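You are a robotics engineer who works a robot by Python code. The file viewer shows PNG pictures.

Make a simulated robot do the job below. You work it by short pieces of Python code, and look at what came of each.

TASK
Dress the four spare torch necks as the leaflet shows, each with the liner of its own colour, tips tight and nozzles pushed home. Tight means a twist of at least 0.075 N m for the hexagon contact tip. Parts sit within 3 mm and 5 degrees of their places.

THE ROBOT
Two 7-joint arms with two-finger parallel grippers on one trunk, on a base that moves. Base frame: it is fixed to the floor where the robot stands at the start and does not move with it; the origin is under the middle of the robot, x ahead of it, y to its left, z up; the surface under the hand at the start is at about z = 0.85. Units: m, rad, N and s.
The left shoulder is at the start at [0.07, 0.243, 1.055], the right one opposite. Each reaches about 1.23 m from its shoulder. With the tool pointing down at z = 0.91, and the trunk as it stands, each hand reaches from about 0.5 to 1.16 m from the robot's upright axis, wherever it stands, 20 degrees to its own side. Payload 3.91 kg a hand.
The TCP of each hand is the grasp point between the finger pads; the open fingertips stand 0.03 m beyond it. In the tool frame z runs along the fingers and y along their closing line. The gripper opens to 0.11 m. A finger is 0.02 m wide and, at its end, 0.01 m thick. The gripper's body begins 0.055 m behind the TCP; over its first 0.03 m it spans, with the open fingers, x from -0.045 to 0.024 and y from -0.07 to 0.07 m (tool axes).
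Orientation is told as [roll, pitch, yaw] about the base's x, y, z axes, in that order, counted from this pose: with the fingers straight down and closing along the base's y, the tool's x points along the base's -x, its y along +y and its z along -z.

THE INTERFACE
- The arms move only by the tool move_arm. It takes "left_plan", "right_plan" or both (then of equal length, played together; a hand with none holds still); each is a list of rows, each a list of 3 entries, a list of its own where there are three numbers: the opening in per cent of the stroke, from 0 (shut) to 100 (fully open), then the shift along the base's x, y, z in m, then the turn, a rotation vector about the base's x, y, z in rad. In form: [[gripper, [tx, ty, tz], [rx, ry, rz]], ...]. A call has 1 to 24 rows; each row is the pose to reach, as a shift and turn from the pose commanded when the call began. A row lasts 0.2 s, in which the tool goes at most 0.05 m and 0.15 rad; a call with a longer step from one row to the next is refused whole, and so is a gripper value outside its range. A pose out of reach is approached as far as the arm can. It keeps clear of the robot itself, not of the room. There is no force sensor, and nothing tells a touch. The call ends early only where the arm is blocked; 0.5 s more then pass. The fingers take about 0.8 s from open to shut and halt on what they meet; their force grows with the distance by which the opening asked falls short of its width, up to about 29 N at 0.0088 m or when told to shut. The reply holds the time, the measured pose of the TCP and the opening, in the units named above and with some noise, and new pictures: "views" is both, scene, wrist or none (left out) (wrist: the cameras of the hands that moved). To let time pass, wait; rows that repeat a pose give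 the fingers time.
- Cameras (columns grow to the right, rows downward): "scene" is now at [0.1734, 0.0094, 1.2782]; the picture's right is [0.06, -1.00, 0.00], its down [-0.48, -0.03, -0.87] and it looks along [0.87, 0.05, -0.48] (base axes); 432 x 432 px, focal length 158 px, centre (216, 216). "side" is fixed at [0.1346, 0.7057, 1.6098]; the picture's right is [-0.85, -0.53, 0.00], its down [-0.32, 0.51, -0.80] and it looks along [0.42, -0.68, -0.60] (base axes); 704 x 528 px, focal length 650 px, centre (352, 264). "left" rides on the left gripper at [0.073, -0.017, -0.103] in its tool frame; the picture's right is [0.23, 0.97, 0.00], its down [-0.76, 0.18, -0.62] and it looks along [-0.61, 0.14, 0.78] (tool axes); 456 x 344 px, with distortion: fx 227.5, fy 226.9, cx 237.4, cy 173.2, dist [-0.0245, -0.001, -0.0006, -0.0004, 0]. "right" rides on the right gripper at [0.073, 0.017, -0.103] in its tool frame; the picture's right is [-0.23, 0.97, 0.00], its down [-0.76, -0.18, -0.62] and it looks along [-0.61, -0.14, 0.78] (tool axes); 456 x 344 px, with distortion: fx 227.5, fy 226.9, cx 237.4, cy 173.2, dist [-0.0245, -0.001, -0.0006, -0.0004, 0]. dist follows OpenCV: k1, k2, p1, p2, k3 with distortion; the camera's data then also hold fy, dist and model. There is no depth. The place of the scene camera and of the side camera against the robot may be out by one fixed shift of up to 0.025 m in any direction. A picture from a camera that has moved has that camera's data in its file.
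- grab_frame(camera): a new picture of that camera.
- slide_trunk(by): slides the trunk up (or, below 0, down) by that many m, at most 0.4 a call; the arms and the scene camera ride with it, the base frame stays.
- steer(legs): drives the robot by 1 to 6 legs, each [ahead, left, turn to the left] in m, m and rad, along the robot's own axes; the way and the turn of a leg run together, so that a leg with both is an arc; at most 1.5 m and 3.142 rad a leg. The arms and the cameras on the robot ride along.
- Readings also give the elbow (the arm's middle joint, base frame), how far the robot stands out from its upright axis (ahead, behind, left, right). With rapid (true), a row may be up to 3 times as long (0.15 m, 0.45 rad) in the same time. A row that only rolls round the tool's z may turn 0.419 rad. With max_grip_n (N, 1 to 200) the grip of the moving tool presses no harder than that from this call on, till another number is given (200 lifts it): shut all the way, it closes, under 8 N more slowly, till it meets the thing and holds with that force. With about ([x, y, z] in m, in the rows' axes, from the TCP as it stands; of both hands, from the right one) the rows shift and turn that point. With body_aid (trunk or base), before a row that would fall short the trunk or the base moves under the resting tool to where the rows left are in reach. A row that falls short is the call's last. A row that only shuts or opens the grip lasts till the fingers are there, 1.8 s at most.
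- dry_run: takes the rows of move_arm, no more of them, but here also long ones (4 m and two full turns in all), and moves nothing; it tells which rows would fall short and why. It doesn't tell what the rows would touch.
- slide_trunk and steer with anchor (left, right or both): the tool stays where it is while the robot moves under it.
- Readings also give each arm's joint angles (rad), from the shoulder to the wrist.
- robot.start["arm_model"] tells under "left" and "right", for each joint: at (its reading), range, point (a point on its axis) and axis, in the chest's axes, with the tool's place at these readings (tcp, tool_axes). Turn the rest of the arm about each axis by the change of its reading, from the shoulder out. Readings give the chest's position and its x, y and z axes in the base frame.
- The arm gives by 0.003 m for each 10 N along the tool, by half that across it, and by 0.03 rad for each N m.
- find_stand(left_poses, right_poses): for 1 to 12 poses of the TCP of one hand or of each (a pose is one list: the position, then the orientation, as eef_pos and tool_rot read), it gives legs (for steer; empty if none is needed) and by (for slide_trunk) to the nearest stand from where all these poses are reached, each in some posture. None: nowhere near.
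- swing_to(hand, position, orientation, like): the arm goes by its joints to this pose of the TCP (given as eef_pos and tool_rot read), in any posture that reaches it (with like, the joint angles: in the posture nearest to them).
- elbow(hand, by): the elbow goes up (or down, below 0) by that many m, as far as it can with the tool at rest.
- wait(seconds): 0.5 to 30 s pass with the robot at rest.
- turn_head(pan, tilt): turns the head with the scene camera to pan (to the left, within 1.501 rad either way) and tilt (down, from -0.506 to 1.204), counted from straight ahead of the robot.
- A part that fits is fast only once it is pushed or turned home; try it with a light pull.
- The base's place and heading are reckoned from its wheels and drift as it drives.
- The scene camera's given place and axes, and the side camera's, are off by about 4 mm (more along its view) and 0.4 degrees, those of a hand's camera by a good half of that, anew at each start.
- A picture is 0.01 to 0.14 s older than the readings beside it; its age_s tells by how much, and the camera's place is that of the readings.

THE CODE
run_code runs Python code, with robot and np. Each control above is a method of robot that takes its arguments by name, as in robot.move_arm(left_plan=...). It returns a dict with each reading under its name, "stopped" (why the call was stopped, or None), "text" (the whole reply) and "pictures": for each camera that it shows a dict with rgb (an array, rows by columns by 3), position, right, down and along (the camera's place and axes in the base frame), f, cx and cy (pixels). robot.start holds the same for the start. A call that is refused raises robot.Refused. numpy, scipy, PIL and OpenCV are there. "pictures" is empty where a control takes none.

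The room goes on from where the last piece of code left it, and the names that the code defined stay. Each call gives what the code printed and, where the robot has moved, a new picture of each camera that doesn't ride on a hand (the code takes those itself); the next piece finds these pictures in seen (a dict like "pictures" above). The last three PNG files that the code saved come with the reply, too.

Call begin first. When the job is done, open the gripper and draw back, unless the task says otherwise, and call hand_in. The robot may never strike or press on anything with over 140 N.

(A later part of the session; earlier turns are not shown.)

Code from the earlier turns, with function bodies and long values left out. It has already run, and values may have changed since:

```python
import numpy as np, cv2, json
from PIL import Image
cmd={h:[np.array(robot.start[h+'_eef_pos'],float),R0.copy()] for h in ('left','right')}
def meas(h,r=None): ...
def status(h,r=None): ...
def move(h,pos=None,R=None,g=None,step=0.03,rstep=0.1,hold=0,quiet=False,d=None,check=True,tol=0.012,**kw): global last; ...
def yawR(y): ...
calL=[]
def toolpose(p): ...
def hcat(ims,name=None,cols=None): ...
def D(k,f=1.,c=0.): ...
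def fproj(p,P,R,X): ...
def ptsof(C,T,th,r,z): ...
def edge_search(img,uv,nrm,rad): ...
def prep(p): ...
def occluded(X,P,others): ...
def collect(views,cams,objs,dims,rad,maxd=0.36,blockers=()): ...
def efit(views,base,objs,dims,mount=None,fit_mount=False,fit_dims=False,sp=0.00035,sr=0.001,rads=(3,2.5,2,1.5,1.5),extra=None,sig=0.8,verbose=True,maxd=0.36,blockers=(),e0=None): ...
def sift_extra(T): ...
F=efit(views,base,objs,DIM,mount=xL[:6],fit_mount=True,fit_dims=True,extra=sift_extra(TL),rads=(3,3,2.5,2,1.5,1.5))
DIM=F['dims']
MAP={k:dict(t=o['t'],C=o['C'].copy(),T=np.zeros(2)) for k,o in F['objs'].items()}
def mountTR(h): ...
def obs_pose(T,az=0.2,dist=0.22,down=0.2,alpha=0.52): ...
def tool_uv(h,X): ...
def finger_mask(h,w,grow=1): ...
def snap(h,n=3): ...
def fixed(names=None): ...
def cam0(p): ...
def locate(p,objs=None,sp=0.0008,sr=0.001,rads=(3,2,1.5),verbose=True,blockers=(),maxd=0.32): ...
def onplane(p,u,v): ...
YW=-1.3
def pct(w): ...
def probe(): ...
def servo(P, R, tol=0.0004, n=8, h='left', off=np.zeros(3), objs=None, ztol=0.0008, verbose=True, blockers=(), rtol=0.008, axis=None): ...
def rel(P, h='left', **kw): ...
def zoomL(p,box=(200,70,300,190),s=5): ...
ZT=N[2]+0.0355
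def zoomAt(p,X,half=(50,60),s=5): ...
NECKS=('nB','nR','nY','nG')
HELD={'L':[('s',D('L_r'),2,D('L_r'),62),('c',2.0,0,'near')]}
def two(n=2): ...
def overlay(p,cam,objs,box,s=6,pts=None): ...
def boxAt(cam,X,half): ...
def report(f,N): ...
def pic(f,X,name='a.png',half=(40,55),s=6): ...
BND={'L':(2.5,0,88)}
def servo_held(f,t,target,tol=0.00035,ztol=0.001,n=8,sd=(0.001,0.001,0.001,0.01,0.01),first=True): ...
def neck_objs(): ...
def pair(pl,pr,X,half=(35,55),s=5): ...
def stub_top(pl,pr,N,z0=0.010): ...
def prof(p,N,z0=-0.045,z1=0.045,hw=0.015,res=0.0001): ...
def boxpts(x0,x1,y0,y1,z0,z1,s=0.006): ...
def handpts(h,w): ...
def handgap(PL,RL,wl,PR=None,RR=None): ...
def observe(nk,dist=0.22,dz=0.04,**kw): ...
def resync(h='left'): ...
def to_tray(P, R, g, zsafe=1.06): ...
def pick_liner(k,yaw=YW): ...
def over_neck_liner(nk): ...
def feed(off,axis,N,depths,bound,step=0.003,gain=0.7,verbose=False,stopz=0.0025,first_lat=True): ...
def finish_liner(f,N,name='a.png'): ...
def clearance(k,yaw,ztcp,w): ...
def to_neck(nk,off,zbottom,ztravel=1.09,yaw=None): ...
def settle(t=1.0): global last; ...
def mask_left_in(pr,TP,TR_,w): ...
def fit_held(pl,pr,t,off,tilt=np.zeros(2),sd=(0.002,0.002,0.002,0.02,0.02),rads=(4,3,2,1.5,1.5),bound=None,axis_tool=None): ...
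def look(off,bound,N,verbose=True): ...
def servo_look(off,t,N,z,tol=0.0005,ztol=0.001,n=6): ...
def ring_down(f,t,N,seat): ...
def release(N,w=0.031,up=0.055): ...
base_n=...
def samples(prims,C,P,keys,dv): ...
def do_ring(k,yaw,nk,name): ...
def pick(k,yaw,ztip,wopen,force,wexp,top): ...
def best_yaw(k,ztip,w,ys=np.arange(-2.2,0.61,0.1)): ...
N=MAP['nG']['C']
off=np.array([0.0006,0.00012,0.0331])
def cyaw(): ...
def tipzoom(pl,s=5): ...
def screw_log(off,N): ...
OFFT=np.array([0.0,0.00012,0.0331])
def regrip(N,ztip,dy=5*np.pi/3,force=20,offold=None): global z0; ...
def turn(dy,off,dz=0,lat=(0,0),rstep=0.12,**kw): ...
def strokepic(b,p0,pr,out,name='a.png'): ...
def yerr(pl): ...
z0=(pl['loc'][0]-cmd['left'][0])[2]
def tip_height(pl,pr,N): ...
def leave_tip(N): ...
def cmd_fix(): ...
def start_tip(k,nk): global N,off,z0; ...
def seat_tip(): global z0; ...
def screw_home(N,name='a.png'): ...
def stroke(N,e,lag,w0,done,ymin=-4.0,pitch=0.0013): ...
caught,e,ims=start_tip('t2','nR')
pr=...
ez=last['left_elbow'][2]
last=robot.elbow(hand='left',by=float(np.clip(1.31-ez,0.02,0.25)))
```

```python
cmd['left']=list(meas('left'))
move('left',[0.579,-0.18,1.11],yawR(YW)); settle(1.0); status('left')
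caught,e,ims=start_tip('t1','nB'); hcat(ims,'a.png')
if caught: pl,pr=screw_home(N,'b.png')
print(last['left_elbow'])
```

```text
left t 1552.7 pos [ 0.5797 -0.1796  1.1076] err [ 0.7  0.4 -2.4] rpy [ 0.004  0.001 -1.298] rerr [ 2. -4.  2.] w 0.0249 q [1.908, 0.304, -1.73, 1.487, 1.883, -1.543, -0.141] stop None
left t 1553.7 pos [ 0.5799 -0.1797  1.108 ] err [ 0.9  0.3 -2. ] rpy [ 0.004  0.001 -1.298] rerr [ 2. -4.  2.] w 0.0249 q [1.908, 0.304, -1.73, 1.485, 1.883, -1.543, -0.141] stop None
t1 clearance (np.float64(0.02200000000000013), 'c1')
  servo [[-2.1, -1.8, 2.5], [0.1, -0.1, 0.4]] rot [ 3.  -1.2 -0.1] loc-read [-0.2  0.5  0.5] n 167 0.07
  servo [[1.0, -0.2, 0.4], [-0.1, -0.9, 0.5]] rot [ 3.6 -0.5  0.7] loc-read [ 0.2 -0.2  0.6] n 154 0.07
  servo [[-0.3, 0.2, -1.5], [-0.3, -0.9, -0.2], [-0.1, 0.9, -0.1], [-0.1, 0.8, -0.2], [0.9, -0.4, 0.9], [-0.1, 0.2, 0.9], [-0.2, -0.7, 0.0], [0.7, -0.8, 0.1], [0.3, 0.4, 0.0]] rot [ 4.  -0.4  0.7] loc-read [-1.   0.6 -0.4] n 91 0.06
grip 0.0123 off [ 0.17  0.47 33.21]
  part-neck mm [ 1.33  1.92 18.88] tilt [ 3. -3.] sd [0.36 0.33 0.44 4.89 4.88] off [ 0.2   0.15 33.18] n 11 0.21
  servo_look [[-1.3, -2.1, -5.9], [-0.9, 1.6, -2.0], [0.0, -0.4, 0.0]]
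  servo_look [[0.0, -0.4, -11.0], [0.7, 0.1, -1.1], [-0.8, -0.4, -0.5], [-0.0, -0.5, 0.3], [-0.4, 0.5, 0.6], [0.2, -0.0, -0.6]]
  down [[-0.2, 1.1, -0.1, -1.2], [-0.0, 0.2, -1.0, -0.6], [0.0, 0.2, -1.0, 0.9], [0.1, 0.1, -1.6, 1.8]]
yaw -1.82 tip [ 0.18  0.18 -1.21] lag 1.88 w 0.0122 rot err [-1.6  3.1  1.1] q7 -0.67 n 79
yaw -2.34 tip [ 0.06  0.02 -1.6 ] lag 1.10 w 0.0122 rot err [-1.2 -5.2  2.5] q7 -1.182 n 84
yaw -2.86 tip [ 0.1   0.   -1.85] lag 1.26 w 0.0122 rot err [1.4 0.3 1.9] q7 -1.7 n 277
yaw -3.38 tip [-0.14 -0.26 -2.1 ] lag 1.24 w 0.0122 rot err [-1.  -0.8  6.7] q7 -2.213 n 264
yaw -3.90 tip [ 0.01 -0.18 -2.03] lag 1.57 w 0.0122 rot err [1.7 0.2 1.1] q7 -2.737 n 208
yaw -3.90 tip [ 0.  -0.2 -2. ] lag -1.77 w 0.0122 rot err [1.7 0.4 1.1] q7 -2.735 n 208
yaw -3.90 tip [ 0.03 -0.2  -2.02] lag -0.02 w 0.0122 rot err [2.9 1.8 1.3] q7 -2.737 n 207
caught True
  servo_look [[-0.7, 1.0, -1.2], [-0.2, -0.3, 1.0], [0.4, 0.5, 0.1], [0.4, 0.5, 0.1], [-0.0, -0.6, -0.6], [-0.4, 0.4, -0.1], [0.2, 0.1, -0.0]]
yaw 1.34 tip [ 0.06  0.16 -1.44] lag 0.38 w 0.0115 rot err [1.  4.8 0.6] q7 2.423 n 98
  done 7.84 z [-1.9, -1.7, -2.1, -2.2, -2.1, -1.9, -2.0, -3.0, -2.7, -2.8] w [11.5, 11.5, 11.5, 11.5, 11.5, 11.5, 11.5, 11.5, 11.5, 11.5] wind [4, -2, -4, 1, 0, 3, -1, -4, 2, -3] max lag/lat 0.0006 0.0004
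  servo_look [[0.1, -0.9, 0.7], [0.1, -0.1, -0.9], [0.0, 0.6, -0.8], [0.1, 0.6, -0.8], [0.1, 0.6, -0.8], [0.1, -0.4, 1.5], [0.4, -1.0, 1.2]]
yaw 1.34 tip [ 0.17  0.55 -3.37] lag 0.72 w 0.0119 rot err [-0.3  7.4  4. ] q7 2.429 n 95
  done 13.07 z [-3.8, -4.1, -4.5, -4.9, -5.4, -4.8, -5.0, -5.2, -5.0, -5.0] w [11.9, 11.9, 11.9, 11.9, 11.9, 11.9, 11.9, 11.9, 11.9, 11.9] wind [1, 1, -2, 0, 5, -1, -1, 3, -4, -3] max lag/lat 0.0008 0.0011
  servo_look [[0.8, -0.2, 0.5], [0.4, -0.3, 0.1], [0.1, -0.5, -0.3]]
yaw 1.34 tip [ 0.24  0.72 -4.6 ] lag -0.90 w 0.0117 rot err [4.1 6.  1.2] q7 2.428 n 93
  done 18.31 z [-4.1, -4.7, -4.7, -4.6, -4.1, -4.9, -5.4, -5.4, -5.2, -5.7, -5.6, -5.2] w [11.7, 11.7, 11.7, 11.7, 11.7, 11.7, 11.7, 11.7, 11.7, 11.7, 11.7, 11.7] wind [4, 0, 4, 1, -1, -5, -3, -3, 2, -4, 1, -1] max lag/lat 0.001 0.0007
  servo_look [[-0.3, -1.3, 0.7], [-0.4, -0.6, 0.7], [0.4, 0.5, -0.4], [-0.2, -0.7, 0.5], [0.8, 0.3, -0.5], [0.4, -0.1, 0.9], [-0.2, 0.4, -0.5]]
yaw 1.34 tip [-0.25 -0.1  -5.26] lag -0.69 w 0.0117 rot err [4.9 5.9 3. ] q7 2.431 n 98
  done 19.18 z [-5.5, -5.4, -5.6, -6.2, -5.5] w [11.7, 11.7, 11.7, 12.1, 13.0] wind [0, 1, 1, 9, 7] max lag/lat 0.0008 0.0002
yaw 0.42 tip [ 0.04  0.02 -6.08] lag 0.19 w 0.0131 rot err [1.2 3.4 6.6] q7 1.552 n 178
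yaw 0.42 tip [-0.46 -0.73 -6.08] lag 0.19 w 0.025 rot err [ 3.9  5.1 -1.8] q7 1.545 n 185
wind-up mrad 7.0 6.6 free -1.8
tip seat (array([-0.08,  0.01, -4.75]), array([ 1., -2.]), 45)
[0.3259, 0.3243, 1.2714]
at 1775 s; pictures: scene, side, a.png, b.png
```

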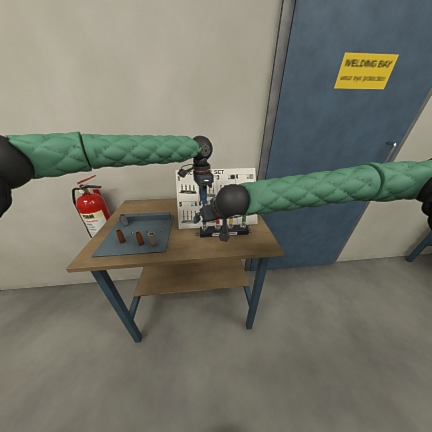

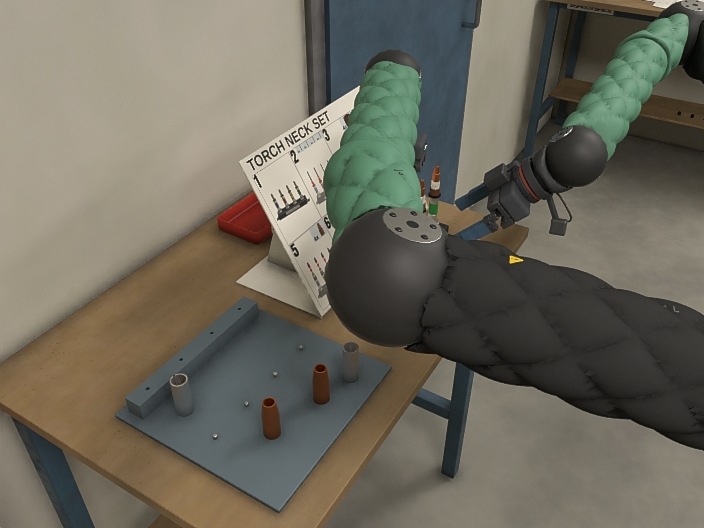

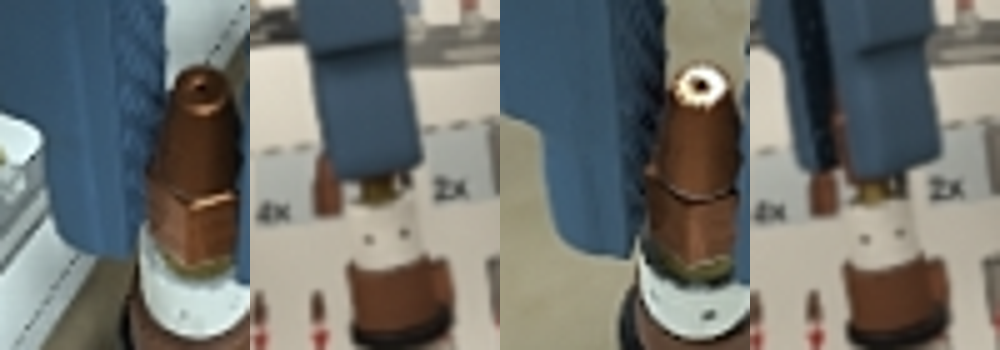

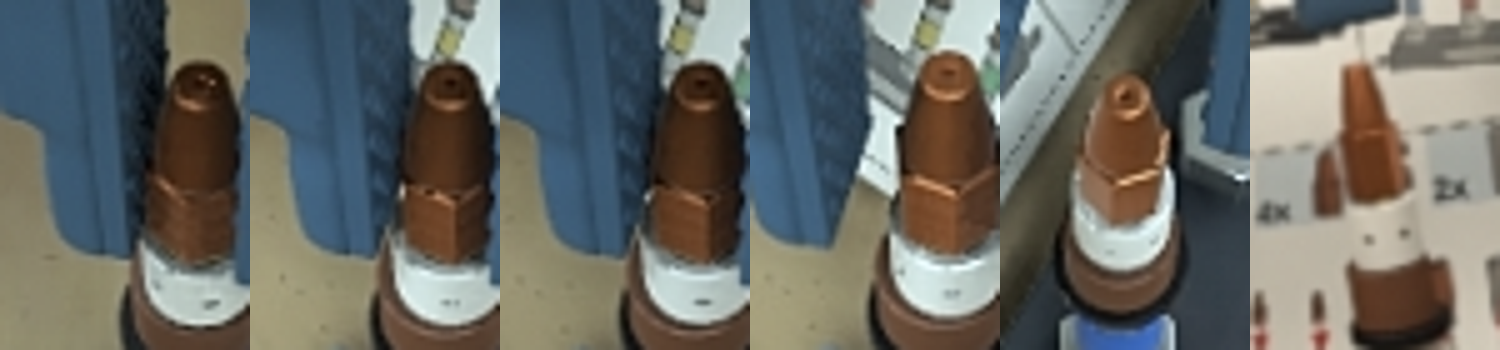

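```python
move('left',[0.579,-0.10,1.14],quiet=True)
P,R=obs_pose(np.array([0.579,-0.213,0.995]),dist=0.25,az=0.0); move('right',P,R,step=0.02,quiet=True); settle(1.0)
pr=snap('right',5); locate(pr,neck_objs())
hcat([prof(pr,MAP[k]['C'],-0.045,0.035,0.016,0.000125) for k in NECKS],'a.png')
nL=np.array([-0.8674,0.0002,0.4977]); cL=np.array([0.682,-0.1614,0.943]); up=np.array([0.4977,0,0.8674]); rt=np.array([0,-1.,0])
o=cL+rt*(cL[1]-(-0.085))+up*(-0.095)
a=np.arange(0,0.32,0.00022); b=np.arange(0.135,0.0,-0.00022); G=o+a[None,:,None]*rt+b[:,None,None]*up
acc=np.zeros(G.shape); wsum=np.zeros(G.shape[:2])
for p,cam in zip(calL,F['cams'][:16]):
    X=G.reshape(-1,3); uv,dep=fproj(None,cam[0],cam[1],X); uv=uv.reshape(len(b),len(a),2).astype(np.float32)
    im=cv2.remap(p['rgb'],uv[...,0],uv[...,1],cv2.INTER_CUBIC).astype(float); m=cv2.remap(finger_mask('left',0.11,3),uv[...,0],uv[...,1],cv2.INTER_NEAREST)>0
    m&=~occluded(X,cam[0],[(MAP[k]['C'],(14,-75,40)) for k in NECKS]).reshape(m.shape)&(dep.reshape(m.shape)>0.05)
    d=cam[0]-G; dist=np.linalg.norm(d,axis=-1); w=m*((d@nL)/dist/dist)**8
    acc+=im*w[...,None]; wsum+=w
Image.fromarray(np.clip(acc/(wsum[...,None]+1e-9),0,255).astype(np.uint8)).save('b.png')
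```

```text
right loc [ 0.4621 -0.2161  1.0322] rpy [ 0.0031 -0.8476  0.1054] vs read [ 0.51 -0.25 -0.72] [ 0.1  0.1 -0.2] n 271 med 0.19
at 1778 s; pictures: scene, side, a.png, b.png
```

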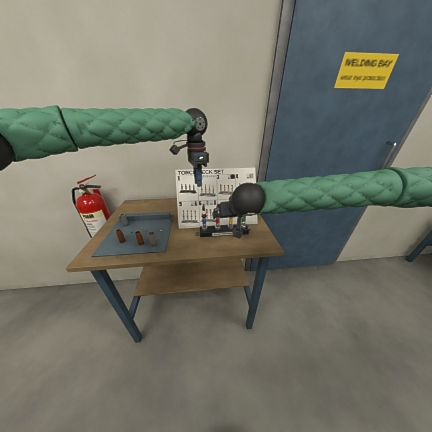

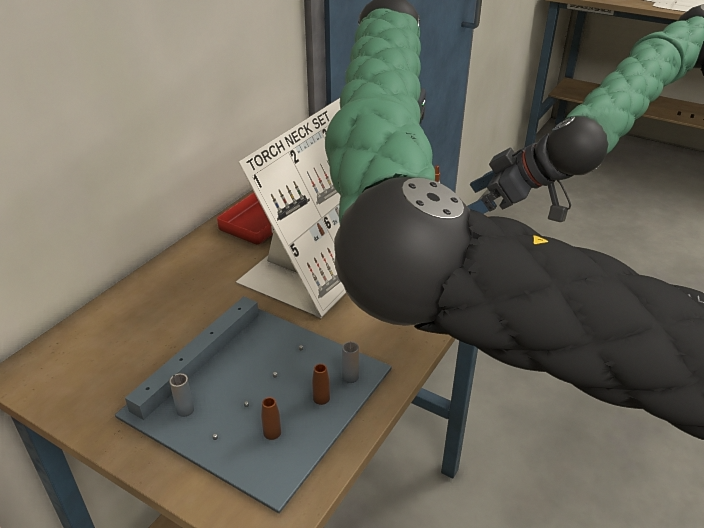

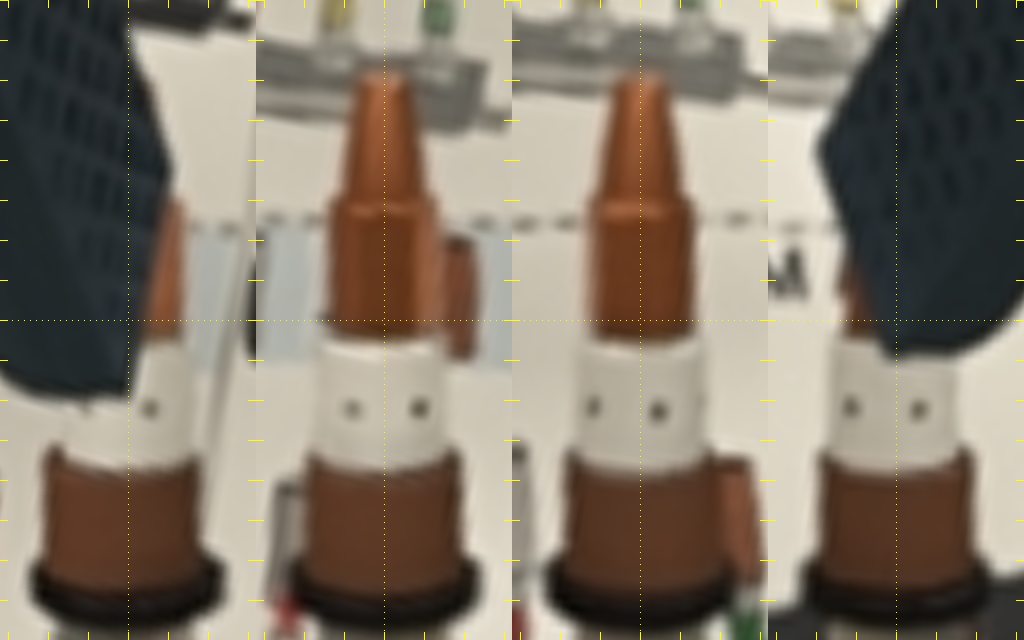

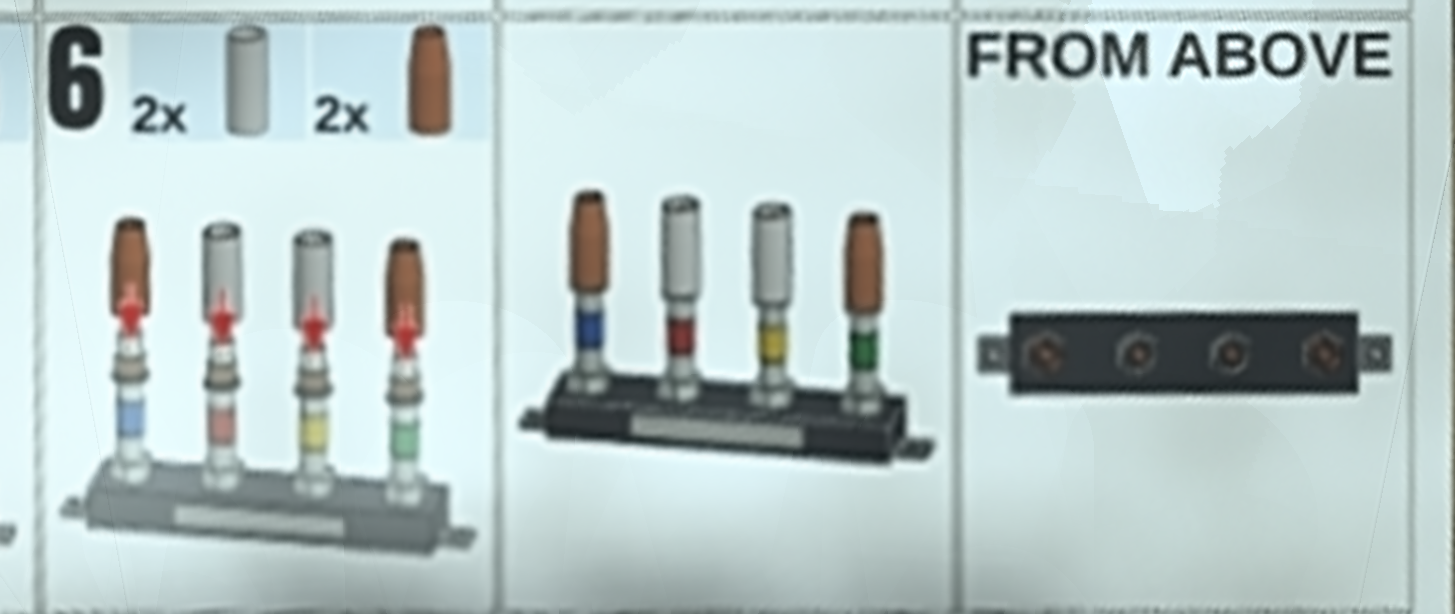

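```python
HELD['c']=[('c',D('c_ri'),64.2,'all'),('c',D('c_ro'),0,'near'),('s',D('c_ro'),1,D('c_ro'),36)]
HELD['g']=[('c',D('g_ri'),63.6,'all'),('c',D('g_ro'),0,'near'),('s',D('g_ro'),1,D('g_ro'),60)]
for k in NECKS: MAP[k]['bound']=(8,-70,60)
def fetch_nozzle(k,nk):
    global N
    N=MAP[nk]['C']; t=k[0]
    move('left',[*cmd['left'][0][:2],1.12],yawR(YW),quiet=True); observe(nk,dist=0.25)
    y,c=best_yaw(k,0.014,0.04); print('yaw',y,c)
    off0,ax,ps=pick(k,y,0.014,0.04,200,(0.021,0.026),0.064)
    to_neck(nk,off0,ZT+0.04,ztravel=1.12); settle(0.8)
    f=fit_held(*two(3),t,off0,axis_tool=ax,sd=(0.001,0.001,0.0007,0.01,0.01),rads=(2.5,2,1.5,1.5)); report(f,N)
    if np.linalg.norm(f['off']-off0)>0.002 or f['H']['med']>0.35: pic(f,[N[0],N[1],1.03]); raise RuntimeError('odd in-hand fit')
    return f
f=fetch_nozzle('c2','nG'); pic(f,[N[0],N[1],1.04],half=(45,70),s=5)
```

```text
yaw -1.3 0.02
c2 clearance (np.float64(0.029258556997045736), 'g1')
  servo [[-1.9, -2.4, 2.5], [-0.1, 0.4, 1.7]] rot [-1.1 -0.6  0.1] loc-read [-0.9 -0.1  0.5] n 152 0.12
  servo [[-1.0, 0.9, -0.7], [-0.2, 0.9, -1.3]] rot [ 0.4 -1.9 -0.4] loc-read [-0.3  0.7  0.4] n 163 0.1
  servo [[1.0, -0.2, -0.3], [1.5, 0.3, 0.8], [-0.6, -0.2, -0.9], [-0.7, 0.2, -0.1], [-0.8, -0.7, 0.4], [0.2, -0.6, 0.7], [-0.8, -0.3, 0.1], [0.2, -0.0, -0.1]] rot [ 0.9 -1.3  0.3] loc-read [0.  0.2 0.2] n 184 0.13
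grip 0.0252 off [ 0.33  0.01 43.71]
  part-neck mm [ 3.19  1.   35.69] tilt [-1.  3.] sd [0.25 0.2  0.25 3.75 4.27] off [ 0.42  0.17 43.7 ] n 109 0.11
at 1819 s; pictures: scene, side, a.png
```

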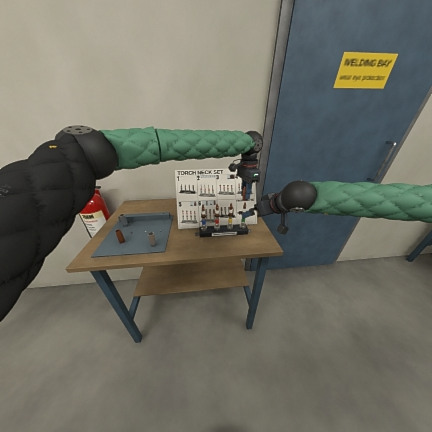

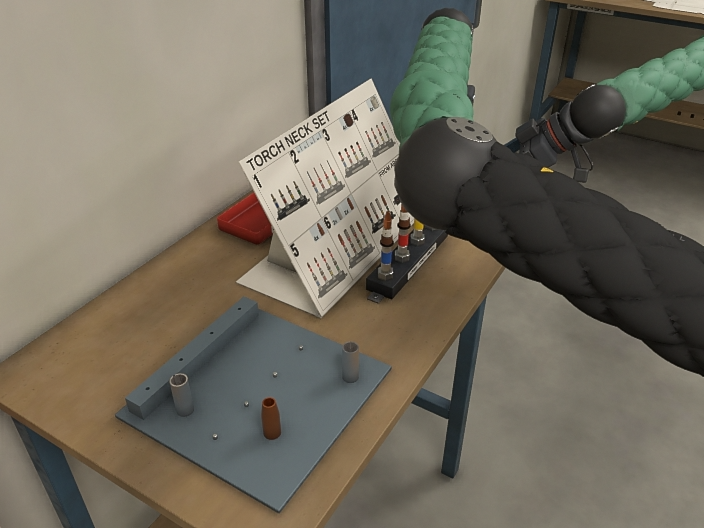

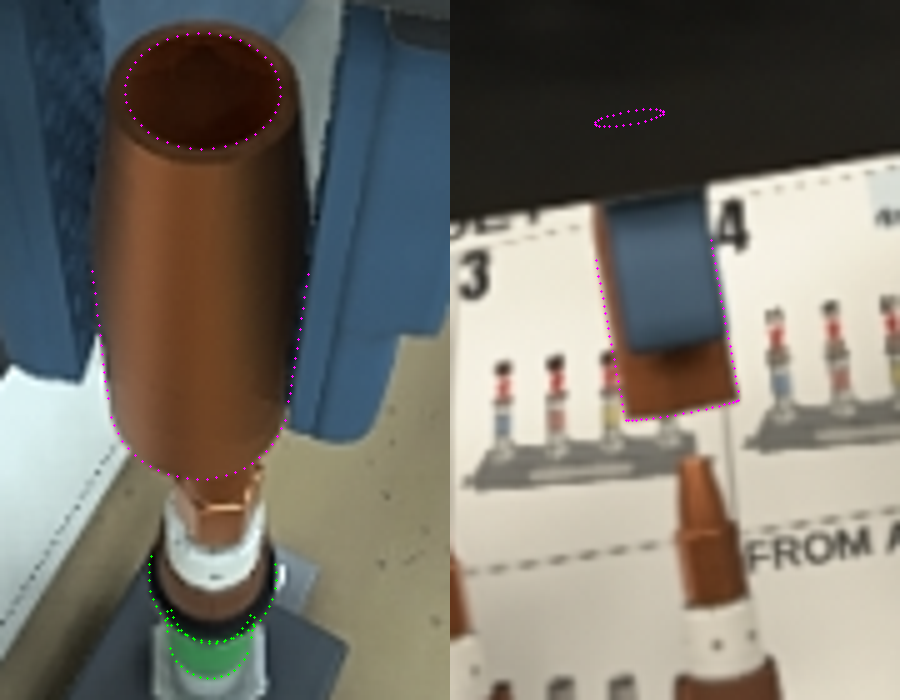

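```python
cmd['left'][0]=toolpose(f['views'][0])[0]+[0.0005,0.001,0]
def nozzle_down(f,t,N,maxlag=0.005):
    global z0,off
    off=f['off'].copy()
    servo_look(off,t,N,0.029,tol=0.0012,ztol=0.0015)
    servo_look(off,t,N,-0.002,tol=0.0008,ztol=0.0015)
    pl,pr,e=servo_look(off,t,N,-0.018,tol=0.0005,ztol=0.001,n=8)
    z0=(pl['loc'][0]-cmd['left'][0])[2]; log=[]; ims=[prof(pr,N,-0.05,-0.01,0.018,0.00015)]
    for i in range(14):
        move('left',d=np.r_[-0.4*np.clip(e[:2],-0.001,0.001)*(i>0),-0.002],step=0.001,quiet=True,hold=1)
        pl,pr,e=look(off,BND[t],N,False); lag=(pl['loc'][0]-cmd['left'][0])[2]-z0; log.append((e*1000).round(1).tolist()+[round(float(lag)*1000,1)])
        ims.append(prof(pr,N,-0.05,-0.01,0.018,0.00015))
        if lag>maxlag or e[2]<-0.038: break
    print('  down',log); return pl,pr,e,lag,ims
pl,pr,e,lag,ims=nozzle_down(f,'c',N); hcat(ims,'a.png',6)
```

```text
servo_look [[-3.2, -1.0, -6.1], [-0.1, 0.1, -1.2]]
  servo_look [[-0.1, 0.1, -32.2], [0.4, -0.8, -0.6], [0.7, 0.3, 0.0]]
  servo_look [[0.7, 0.4, -15.9], [0.1, -0.5, -2.3], [-0.0, -0.4, -0.5]]
  down [[0.1, 0.3, -20.7, -1.2], [0.1, 0.3, -23.1, -1.6], [0.1, 0.3, -23.8, -0.3], [0.3, -0.2, -24.8, 0.7], [0.3, -0.3, -24.7, 2.8], [0.2, -0.4, -25.5, 4.0], [0.2, -0.3, -29.4, 2.0], [0.0, -0.2, -30.0, 3.5], [0.1, -0.3, -32.0, 3.5], [0.3, -0.3, -36.4, 1.1], [0.3, -0.3, -36.4, 3.1], [0.2, -0.1, -36.3, 5.2]]
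at 1847 s; pictures: scene, side, a.png
```

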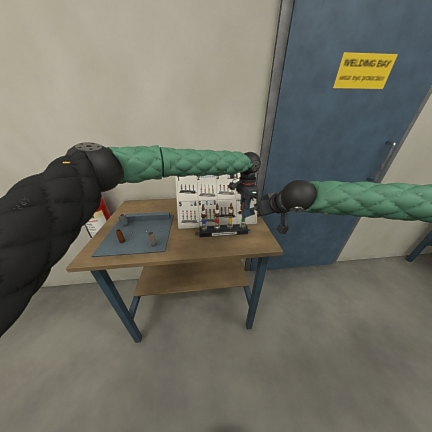

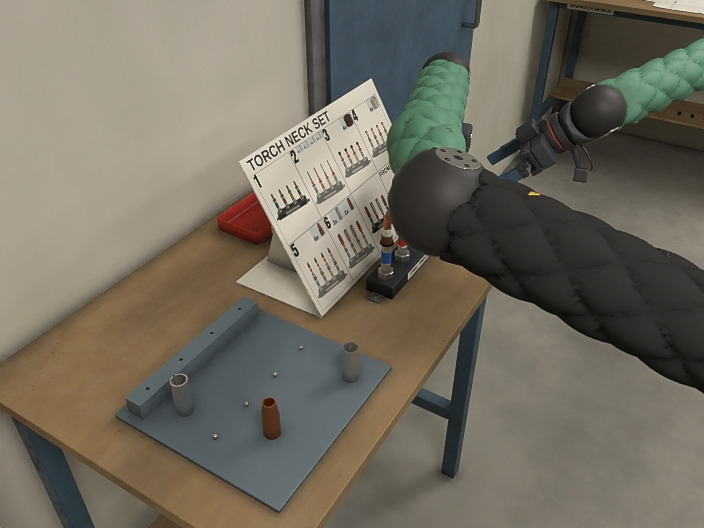

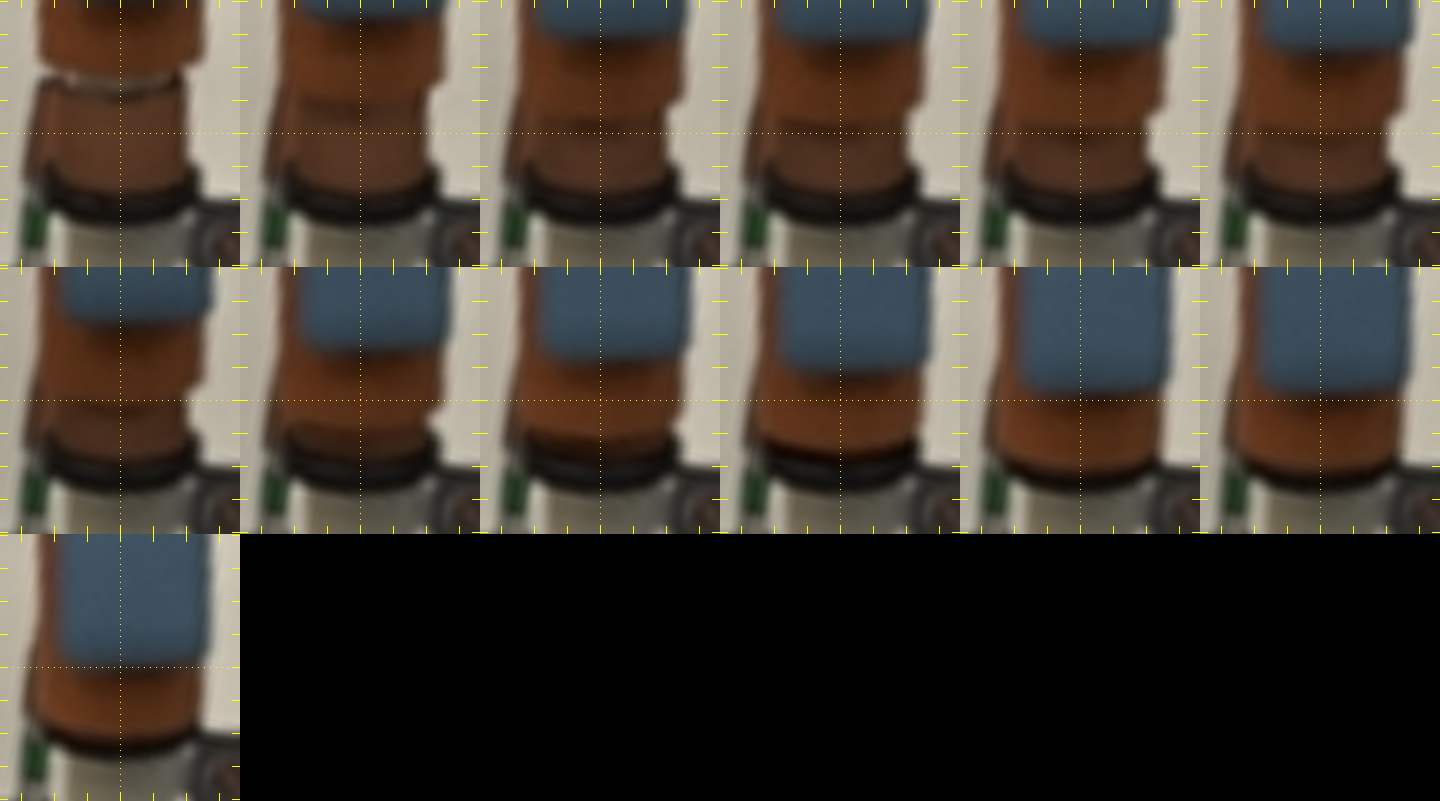

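```python
def nozzle_height(pl,pr,N,t):
    ob=neck_objs(); pr_=[('c',D(t+'_ri'),64.2 if t=='c' else 63.6,'all'),('c',D(t+'_ro'),0,'near'),('s',D(t+'_ro'),1,D(t+'_ro'),36 if t=='c' else 60),('c',D('c_rt' if t=='c' else 'g_ro'),64.2 if t=='c' else 63.6,'far')]
    ob['S']=dict(t=t,C=N.copy(),T=np.zeros(2),sd=[0.0007,0.0007,0.003,0.03,0.03],prims=pr_,ghost=True)
    for k in ob:
        if np.linalg.norm(ob[k]['C']-N)<0.01: ob[k]['ghost']=True
    f=efit([pl,pr],[pl['cam'],pr['cam']],ob,DIM,sp=0.0003,sr=0.0005,rads=(2.5,2,1.5),verbose=False,maxd=0.4); S=f['objs']['S']
    return ((S['C']-N)*1000).round(2),(S['T']*1000).round(0),S['n']
def nozzle_finish(t,nk,lag):
    N=MAP[nk]['C']; log=[]
    for want in (0.0075,-0.0012,0.005,0.0005):
        move('left',d=[0,0,lag-want],step=0.0015,quiet=True,hold=1,tol=0.016)
        pl,pr,e=look(off,BND[t],N,False); lag=(pl['loc'][0]-cmd['left'][0])[2]-z0; log.append([round(float(e[2])*1000,1),round(float(lag)*1000,1)])
    print('  z,lag',log)
    MAP[nk]['prims']=base_n; MAP[nk]['bound']=(11,-70,64)
    move('left',g=pct(0.042),hold=3,quiet=True); move('left',d=[0,0,0.065],step=0.008,quiet=True)
    pl,pr,e=look(np.array([0,0,0.03]),(1,0,1),N,False); print('nozzle vs collar top',nozzle_height(pl,pr,N,t))
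    return pl,pr
pl,pr=nozzle_finish('c','nG',lag)
hcat([zoomAt(pl,N+[0,0,0.03],(35,55),5),zoomAt(pr,N+[0,0,0.03],(35,55),5)],'a.png')
```

```text
z,lag [[-39.0, 4.8], [-39.0, -1.2], [-39.0, 5.0], [-39.0, 0.5]]
nozzle vs collar top (array([ 0.21, -0.  , -0.36]), array([-3., -2.]), 190)
at 1858 s; pictures: scene, side, a.png
```

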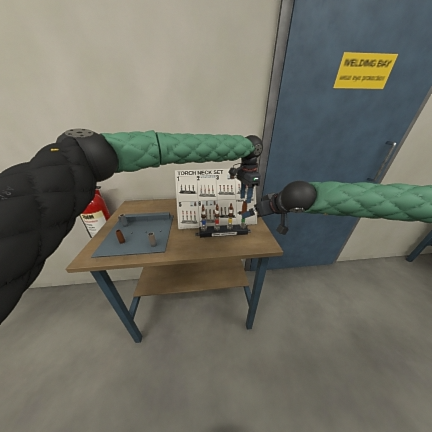

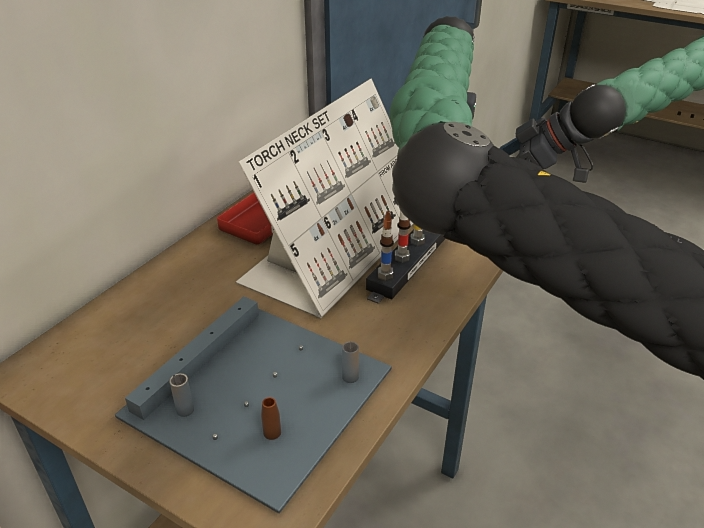

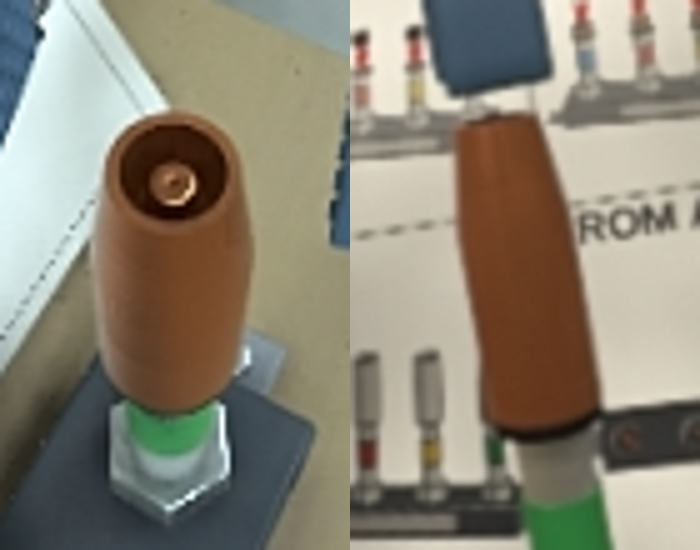

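```python
f=fetch_nozzle('g1','nY'); pic(f,[N[0],N[1],1.04],'a.png',half=(45,70),s=4)
pl,pr,e,lag,ims=nozzle_down(f,'g',N); hcat(ims[-6:],'b.png',6)
```

```text
yaw -1.3 0.02
g1 clearance (np.float64(0.09056817870666954), 'c1')
  servo [[2.2, -0.6, -2.2], [0.4, 0.5, -1.5]] rot [-1.2 -0.3 -1.4] loc-read [-0.2  0.5 -0.3] n 108 0.15
  servo [[-0.1, 1.0, 0.9], [-0.1, 1.0, 0.9], [0.2, -0.4, 0.6]] rot [-0.4 -0.7 -1.2] loc-read [-0.4  0.2  0.2] n 118 0.14
  servo [[0.0, 0.3, 0.5]] rot [-1.   0.3 -0.8] loc-read [-0.6 -0.6  0.1] n 138 0.2
grip 0.0245 off [-0.56 -0.72 43.78]
  part-neck mm [-1.65 -0.28 39.55] tilt [-1. -4.] sd [0.26 0.19 0.24 3.8  5.49] off [ 0.8   0.23 43.88] n 103 0.08
  servo_look [[1.5, 0.0, -10.8], [0.4, -0.0, -2.4], [0.4, -0.3, 1.0]]
  servo_look [[0.4, -0.2, -30.0], [0.5, 0.1, -0.6]]
  servo_look [[0.5, 0.1, -16.6], [-0.0, -0.5, -1.9], [-0.2, -0.3, -0.1]]
  down [[0.1, 0.5, -20.0, -0.1], [0.2, 0.2, -22.3, -0.4], [0.2, 0.4, -23.6, 0.3], [0.1, 0.3, -24.0, 1.9], [0.1, 0.2, -24.1, 3.8], [0.3, -0.3, -25.9, 4.0], [0.2, -0.0, -25.5, 6.4]]
at 1913 s; pictures: scene, side, a.png, b.png
```

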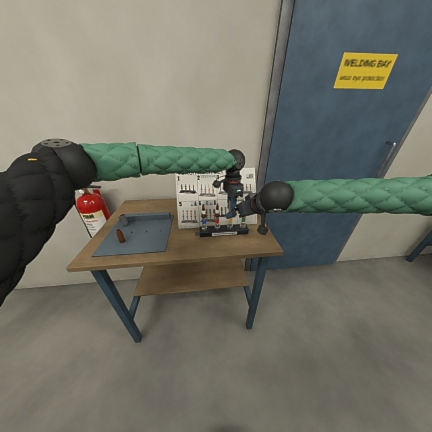

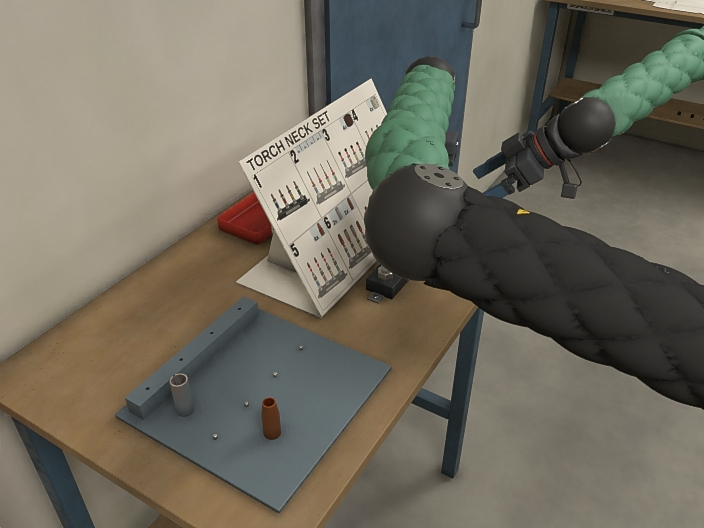

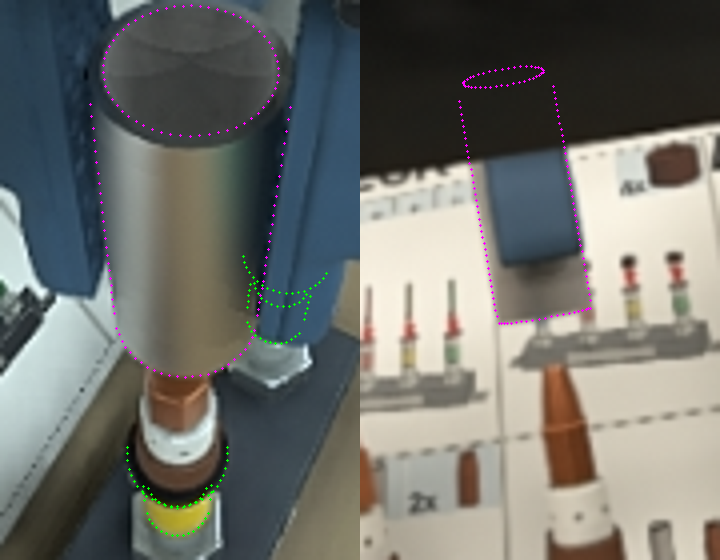

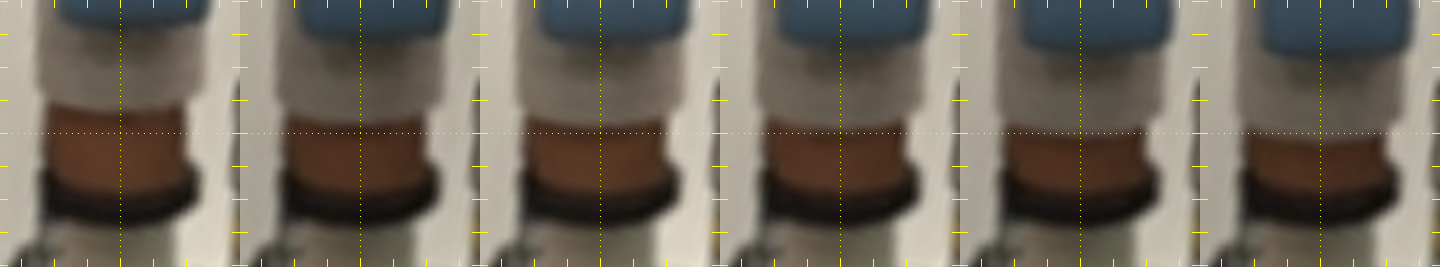

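```python
def push_on(t,N,e,maxlag=0.008,zend=-0.038):
    log=[]; ims=[]
    for i in range(12):
        move('left',d=np.r_[-0.3*np.clip(e[:2],-0.001,0.001),-0.002],step=0.001,quiet=True,hold=1,tol=0.016)
        pl,pr,e=look(off,BND[t],N,False); lag=(pl['loc'][0]-cmd['left'][0])[2]-z0; log.append((e*1000).round(1).tolist()+[round(float(lag)*1000,1)])
        ims.append(prof(pr,N,-0.05,-0.01,0.018,0.00015))
        if lag>maxlag or e[2]<zend or (e[2]<-0.0348 and lag>0.005): break
    print('  push',log); return pl,pr,e,lag,ims
pl,pr,e,lag,ims=push_on('g',N,e); hcat(ims[-6:],'a.png')
```

```text
push [[0.1, -0.1, -29.2, 4.7], [0.3, -0.3, -32.6, 3.3], [0.1, -0.4, -32.6, 5.3], [0.2, -0.3, -35.4, 4.5], [0.1, -0.1, -35.4, 6.5]]
at 1921 s; pictures: scene, side, a.png
```

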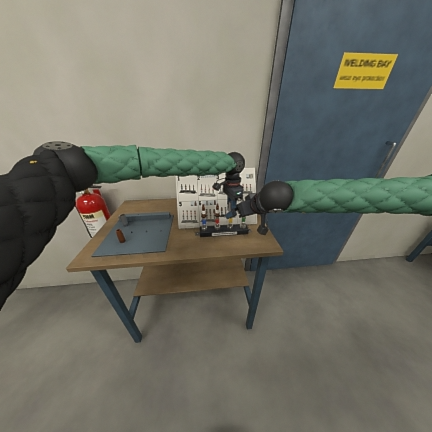

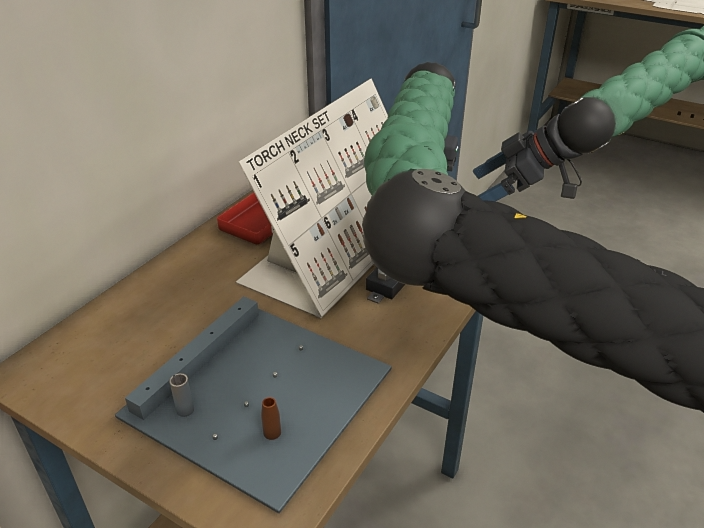

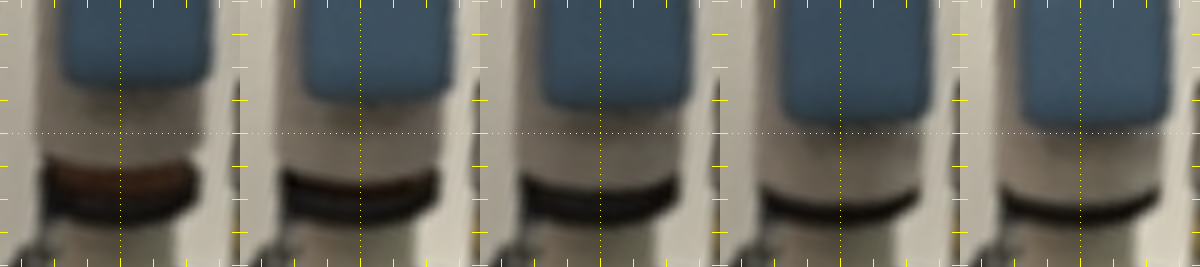

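```python
pl,pr=nozzle_finish('g','nY',lag)
hcat([zoomAt(pl,N+[0,0,0.03],(35,55),4),zoomAt(pr,N+[0,0,0.03],(35,55),4)],'a.png')
f=fetch_nozzle('g2','nR')
pl,pr,e,lag,ims=nozzle_down(f,'g',N)
if e[2]<-0.0235 and not (e[2]<-0.0348 and lag>0.005):
    pl,pr,e,lag,im2=push_on('g',N,e); ims+=im2
hcat(ims[-6:],'b.png')
```

```text
z,lag [[-35.8, 7.1], [-35.7, -1.1], [-35.5, 5.2], [-35.5, 0.5]]
nozzle vs collar top (array([-0.13,  0.14,  0.3 ]), array([ 4., -8.]), 262)
yaw -0.2 0.02
g2 clearance (np.float64(0.022738666825048506), 'rack')
  servo [[2.6, 0.8, -1.7], [-0.9, 0.5, -0.4]] rot [ 2.  -1.8  2.7] loc-read [-0.4 -0.2  0.1] n 116 0.1
  servo [[-0.9, 0.8, -0.1], [-0.6, -0.6, 0.4]] rot [ 2.4 -0.9  3.3] loc-read [0.1 0.1 0.2] n 126 0.15
  servo [[0.0, -0.6, -0.5], [0.5, 0.4, -0.1], [0.5, -0.3, -0.3], [0.5, -0.3, -0.2]] rot [1.4 2.7 0.8] loc-read [ 0.1  0.3 -0.4] n 142 0.18
Traceback (most recent call last):
  File "code67", line 10, in fetch_nozzle
    off0,ax,ps=pick(k,y,0.014,0.04,200,(0.021,0.026),0.064)
               ~~~~^^^^^^^^^^^^^^^^^^^^^^^^^^^^^^^^^^^^^^^^
  File "code48", line 15, in pick
    TP,TR_=locate(pb,verbose=False); off=TR_.T@(np.r_[C[:2],ZTRAY]-TP); print('grip',w,'off',(off*1000).round(2)); off[1]=0
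           ~~~~~~^^^^^^^^^^^^^^^^^^
  File "code26", line 22, in locate
    f=efit([p],[cam0(p)],objs or fixed(),DIM,sp=sp,sr=sr,rads=rads,verbose=False,blockers=blockers,maxd=maxd)
  File "code22", line 103, in efit
    vi,oi,th,r,z,uv,nrm,w0=collect(views,list(zip(P,R)),ob,dm,rad,maxd,blockers)
    ^^^^^^^^^^^^^^^^^^^^^^
TypeError: cannot unpack non-iterable NoneType object
at 1958 s; pictures: scene, side, a.png
```

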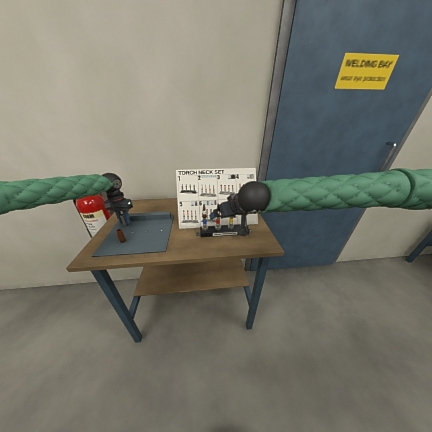

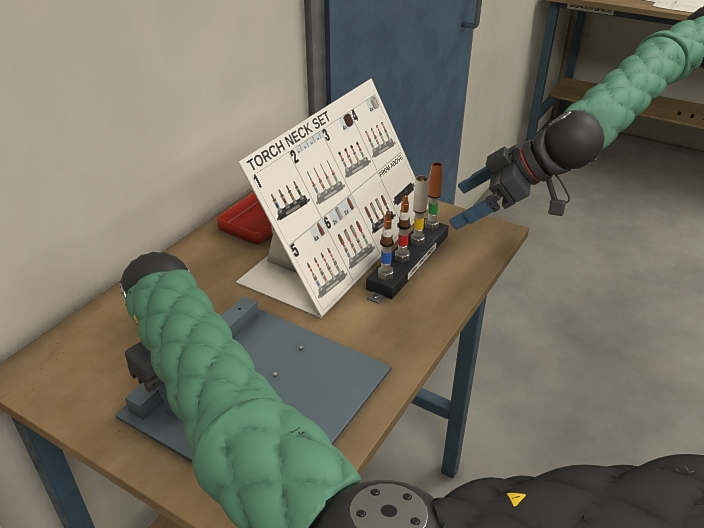

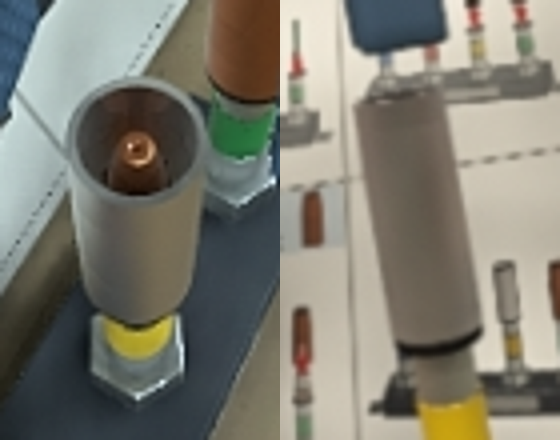

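```python
_locate=locate
def locate(p,objs=None,**kw):
    try: return _locate(p,objs,**kw)
    except TypeError:
        P,R=toolpose(p); p['cam']=cam0(p); p['loc']=(P,R); p['fit']=dict(E=np.zeros((1,6)),pts=([],[],np.array([9.]))); print('  (no landmarks: readings used)'); return P,R
print(last['left_gripper_width']); assert 0.022<last['left_gripper_width']<0.026
off0=np.array([0,0,0.0438]); ax=np.array([0,0,-1.])
move('left',d=[0,0,0.015],step=0.004,quiet=True); move('left',d=[0,0,0.055],step=0.01,quiet=True)
N=MAP['nR']['C']; to_neck('nR',off0,ZT+0.04,ztravel=1.12); settle(0.8)
f=fit_held(*two(3),'g',off0,axis_tool=ax,sd=(0.001,0.001,0.0007,0.01,0.01),rads=(2.5,2,1.5,1.5)); report(f,N); pic(f,[N[0],N[1],1.04],'a.png',half=(45,70),s=3)
assert np.linalg.norm(f['off']-off0)<0.002 and f['H']['med']<0.35
pl,pr,e,lag,ims=nozzle_down(f,'g',N)
if e[2]<-0.0235 and not (e[2]<-0.0348 and lag>0.005):
    pl,pr,e,lag,im2=push_on('g',N,e); ims+=im2
hcat(ims[-6:],'b.png')
```

```text
0.025
  part-neck mm [-0.24 -1.88 40.98] tilt [-3. -3.] sd [0.26 0.2  0.25 3.85 5.7 ] off [ 0.18  0.19 44.12] n 95 0.16
  servo_look [[0.2, 1.7, -12.3], [0.1, -0.6, -0.5]]
  servo_look [[0.2, -0.6, -31.5], [0.6, -1.0, 0.9], [0.2, -0.2, -0.4]]
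  servo_look [[0.2, -0.2, -16.4], [0.9, 1.7, -1.3], [0.1, 0.4, -0.9]]
  down [[-0.1, -0.2, -17.5, 1.6], [0.0, -0.4, -20.0, 1.1], [0.0, -0.3, -22.1, 1.0], [0.1, -0.3, -23.8, 1.3], [0.2, -0.3, -24.8, 2.3], [0.0, -0.0, -25.4, 3.7], [-0.1, -0.0, -25.7, 5.4]]
  push [[-0.1, 0.1, -29.3, 3.8], [-0.1, 0.0, -31.4, 3.8], [-0.1, 0.0, -33.0, 4.2], [0.0, 0.0, -35.5, 3.6], [0.1, 0.1, -35.5, 5.6]]
at 2000 s; pictures: scene, side, a.png, b.png
```

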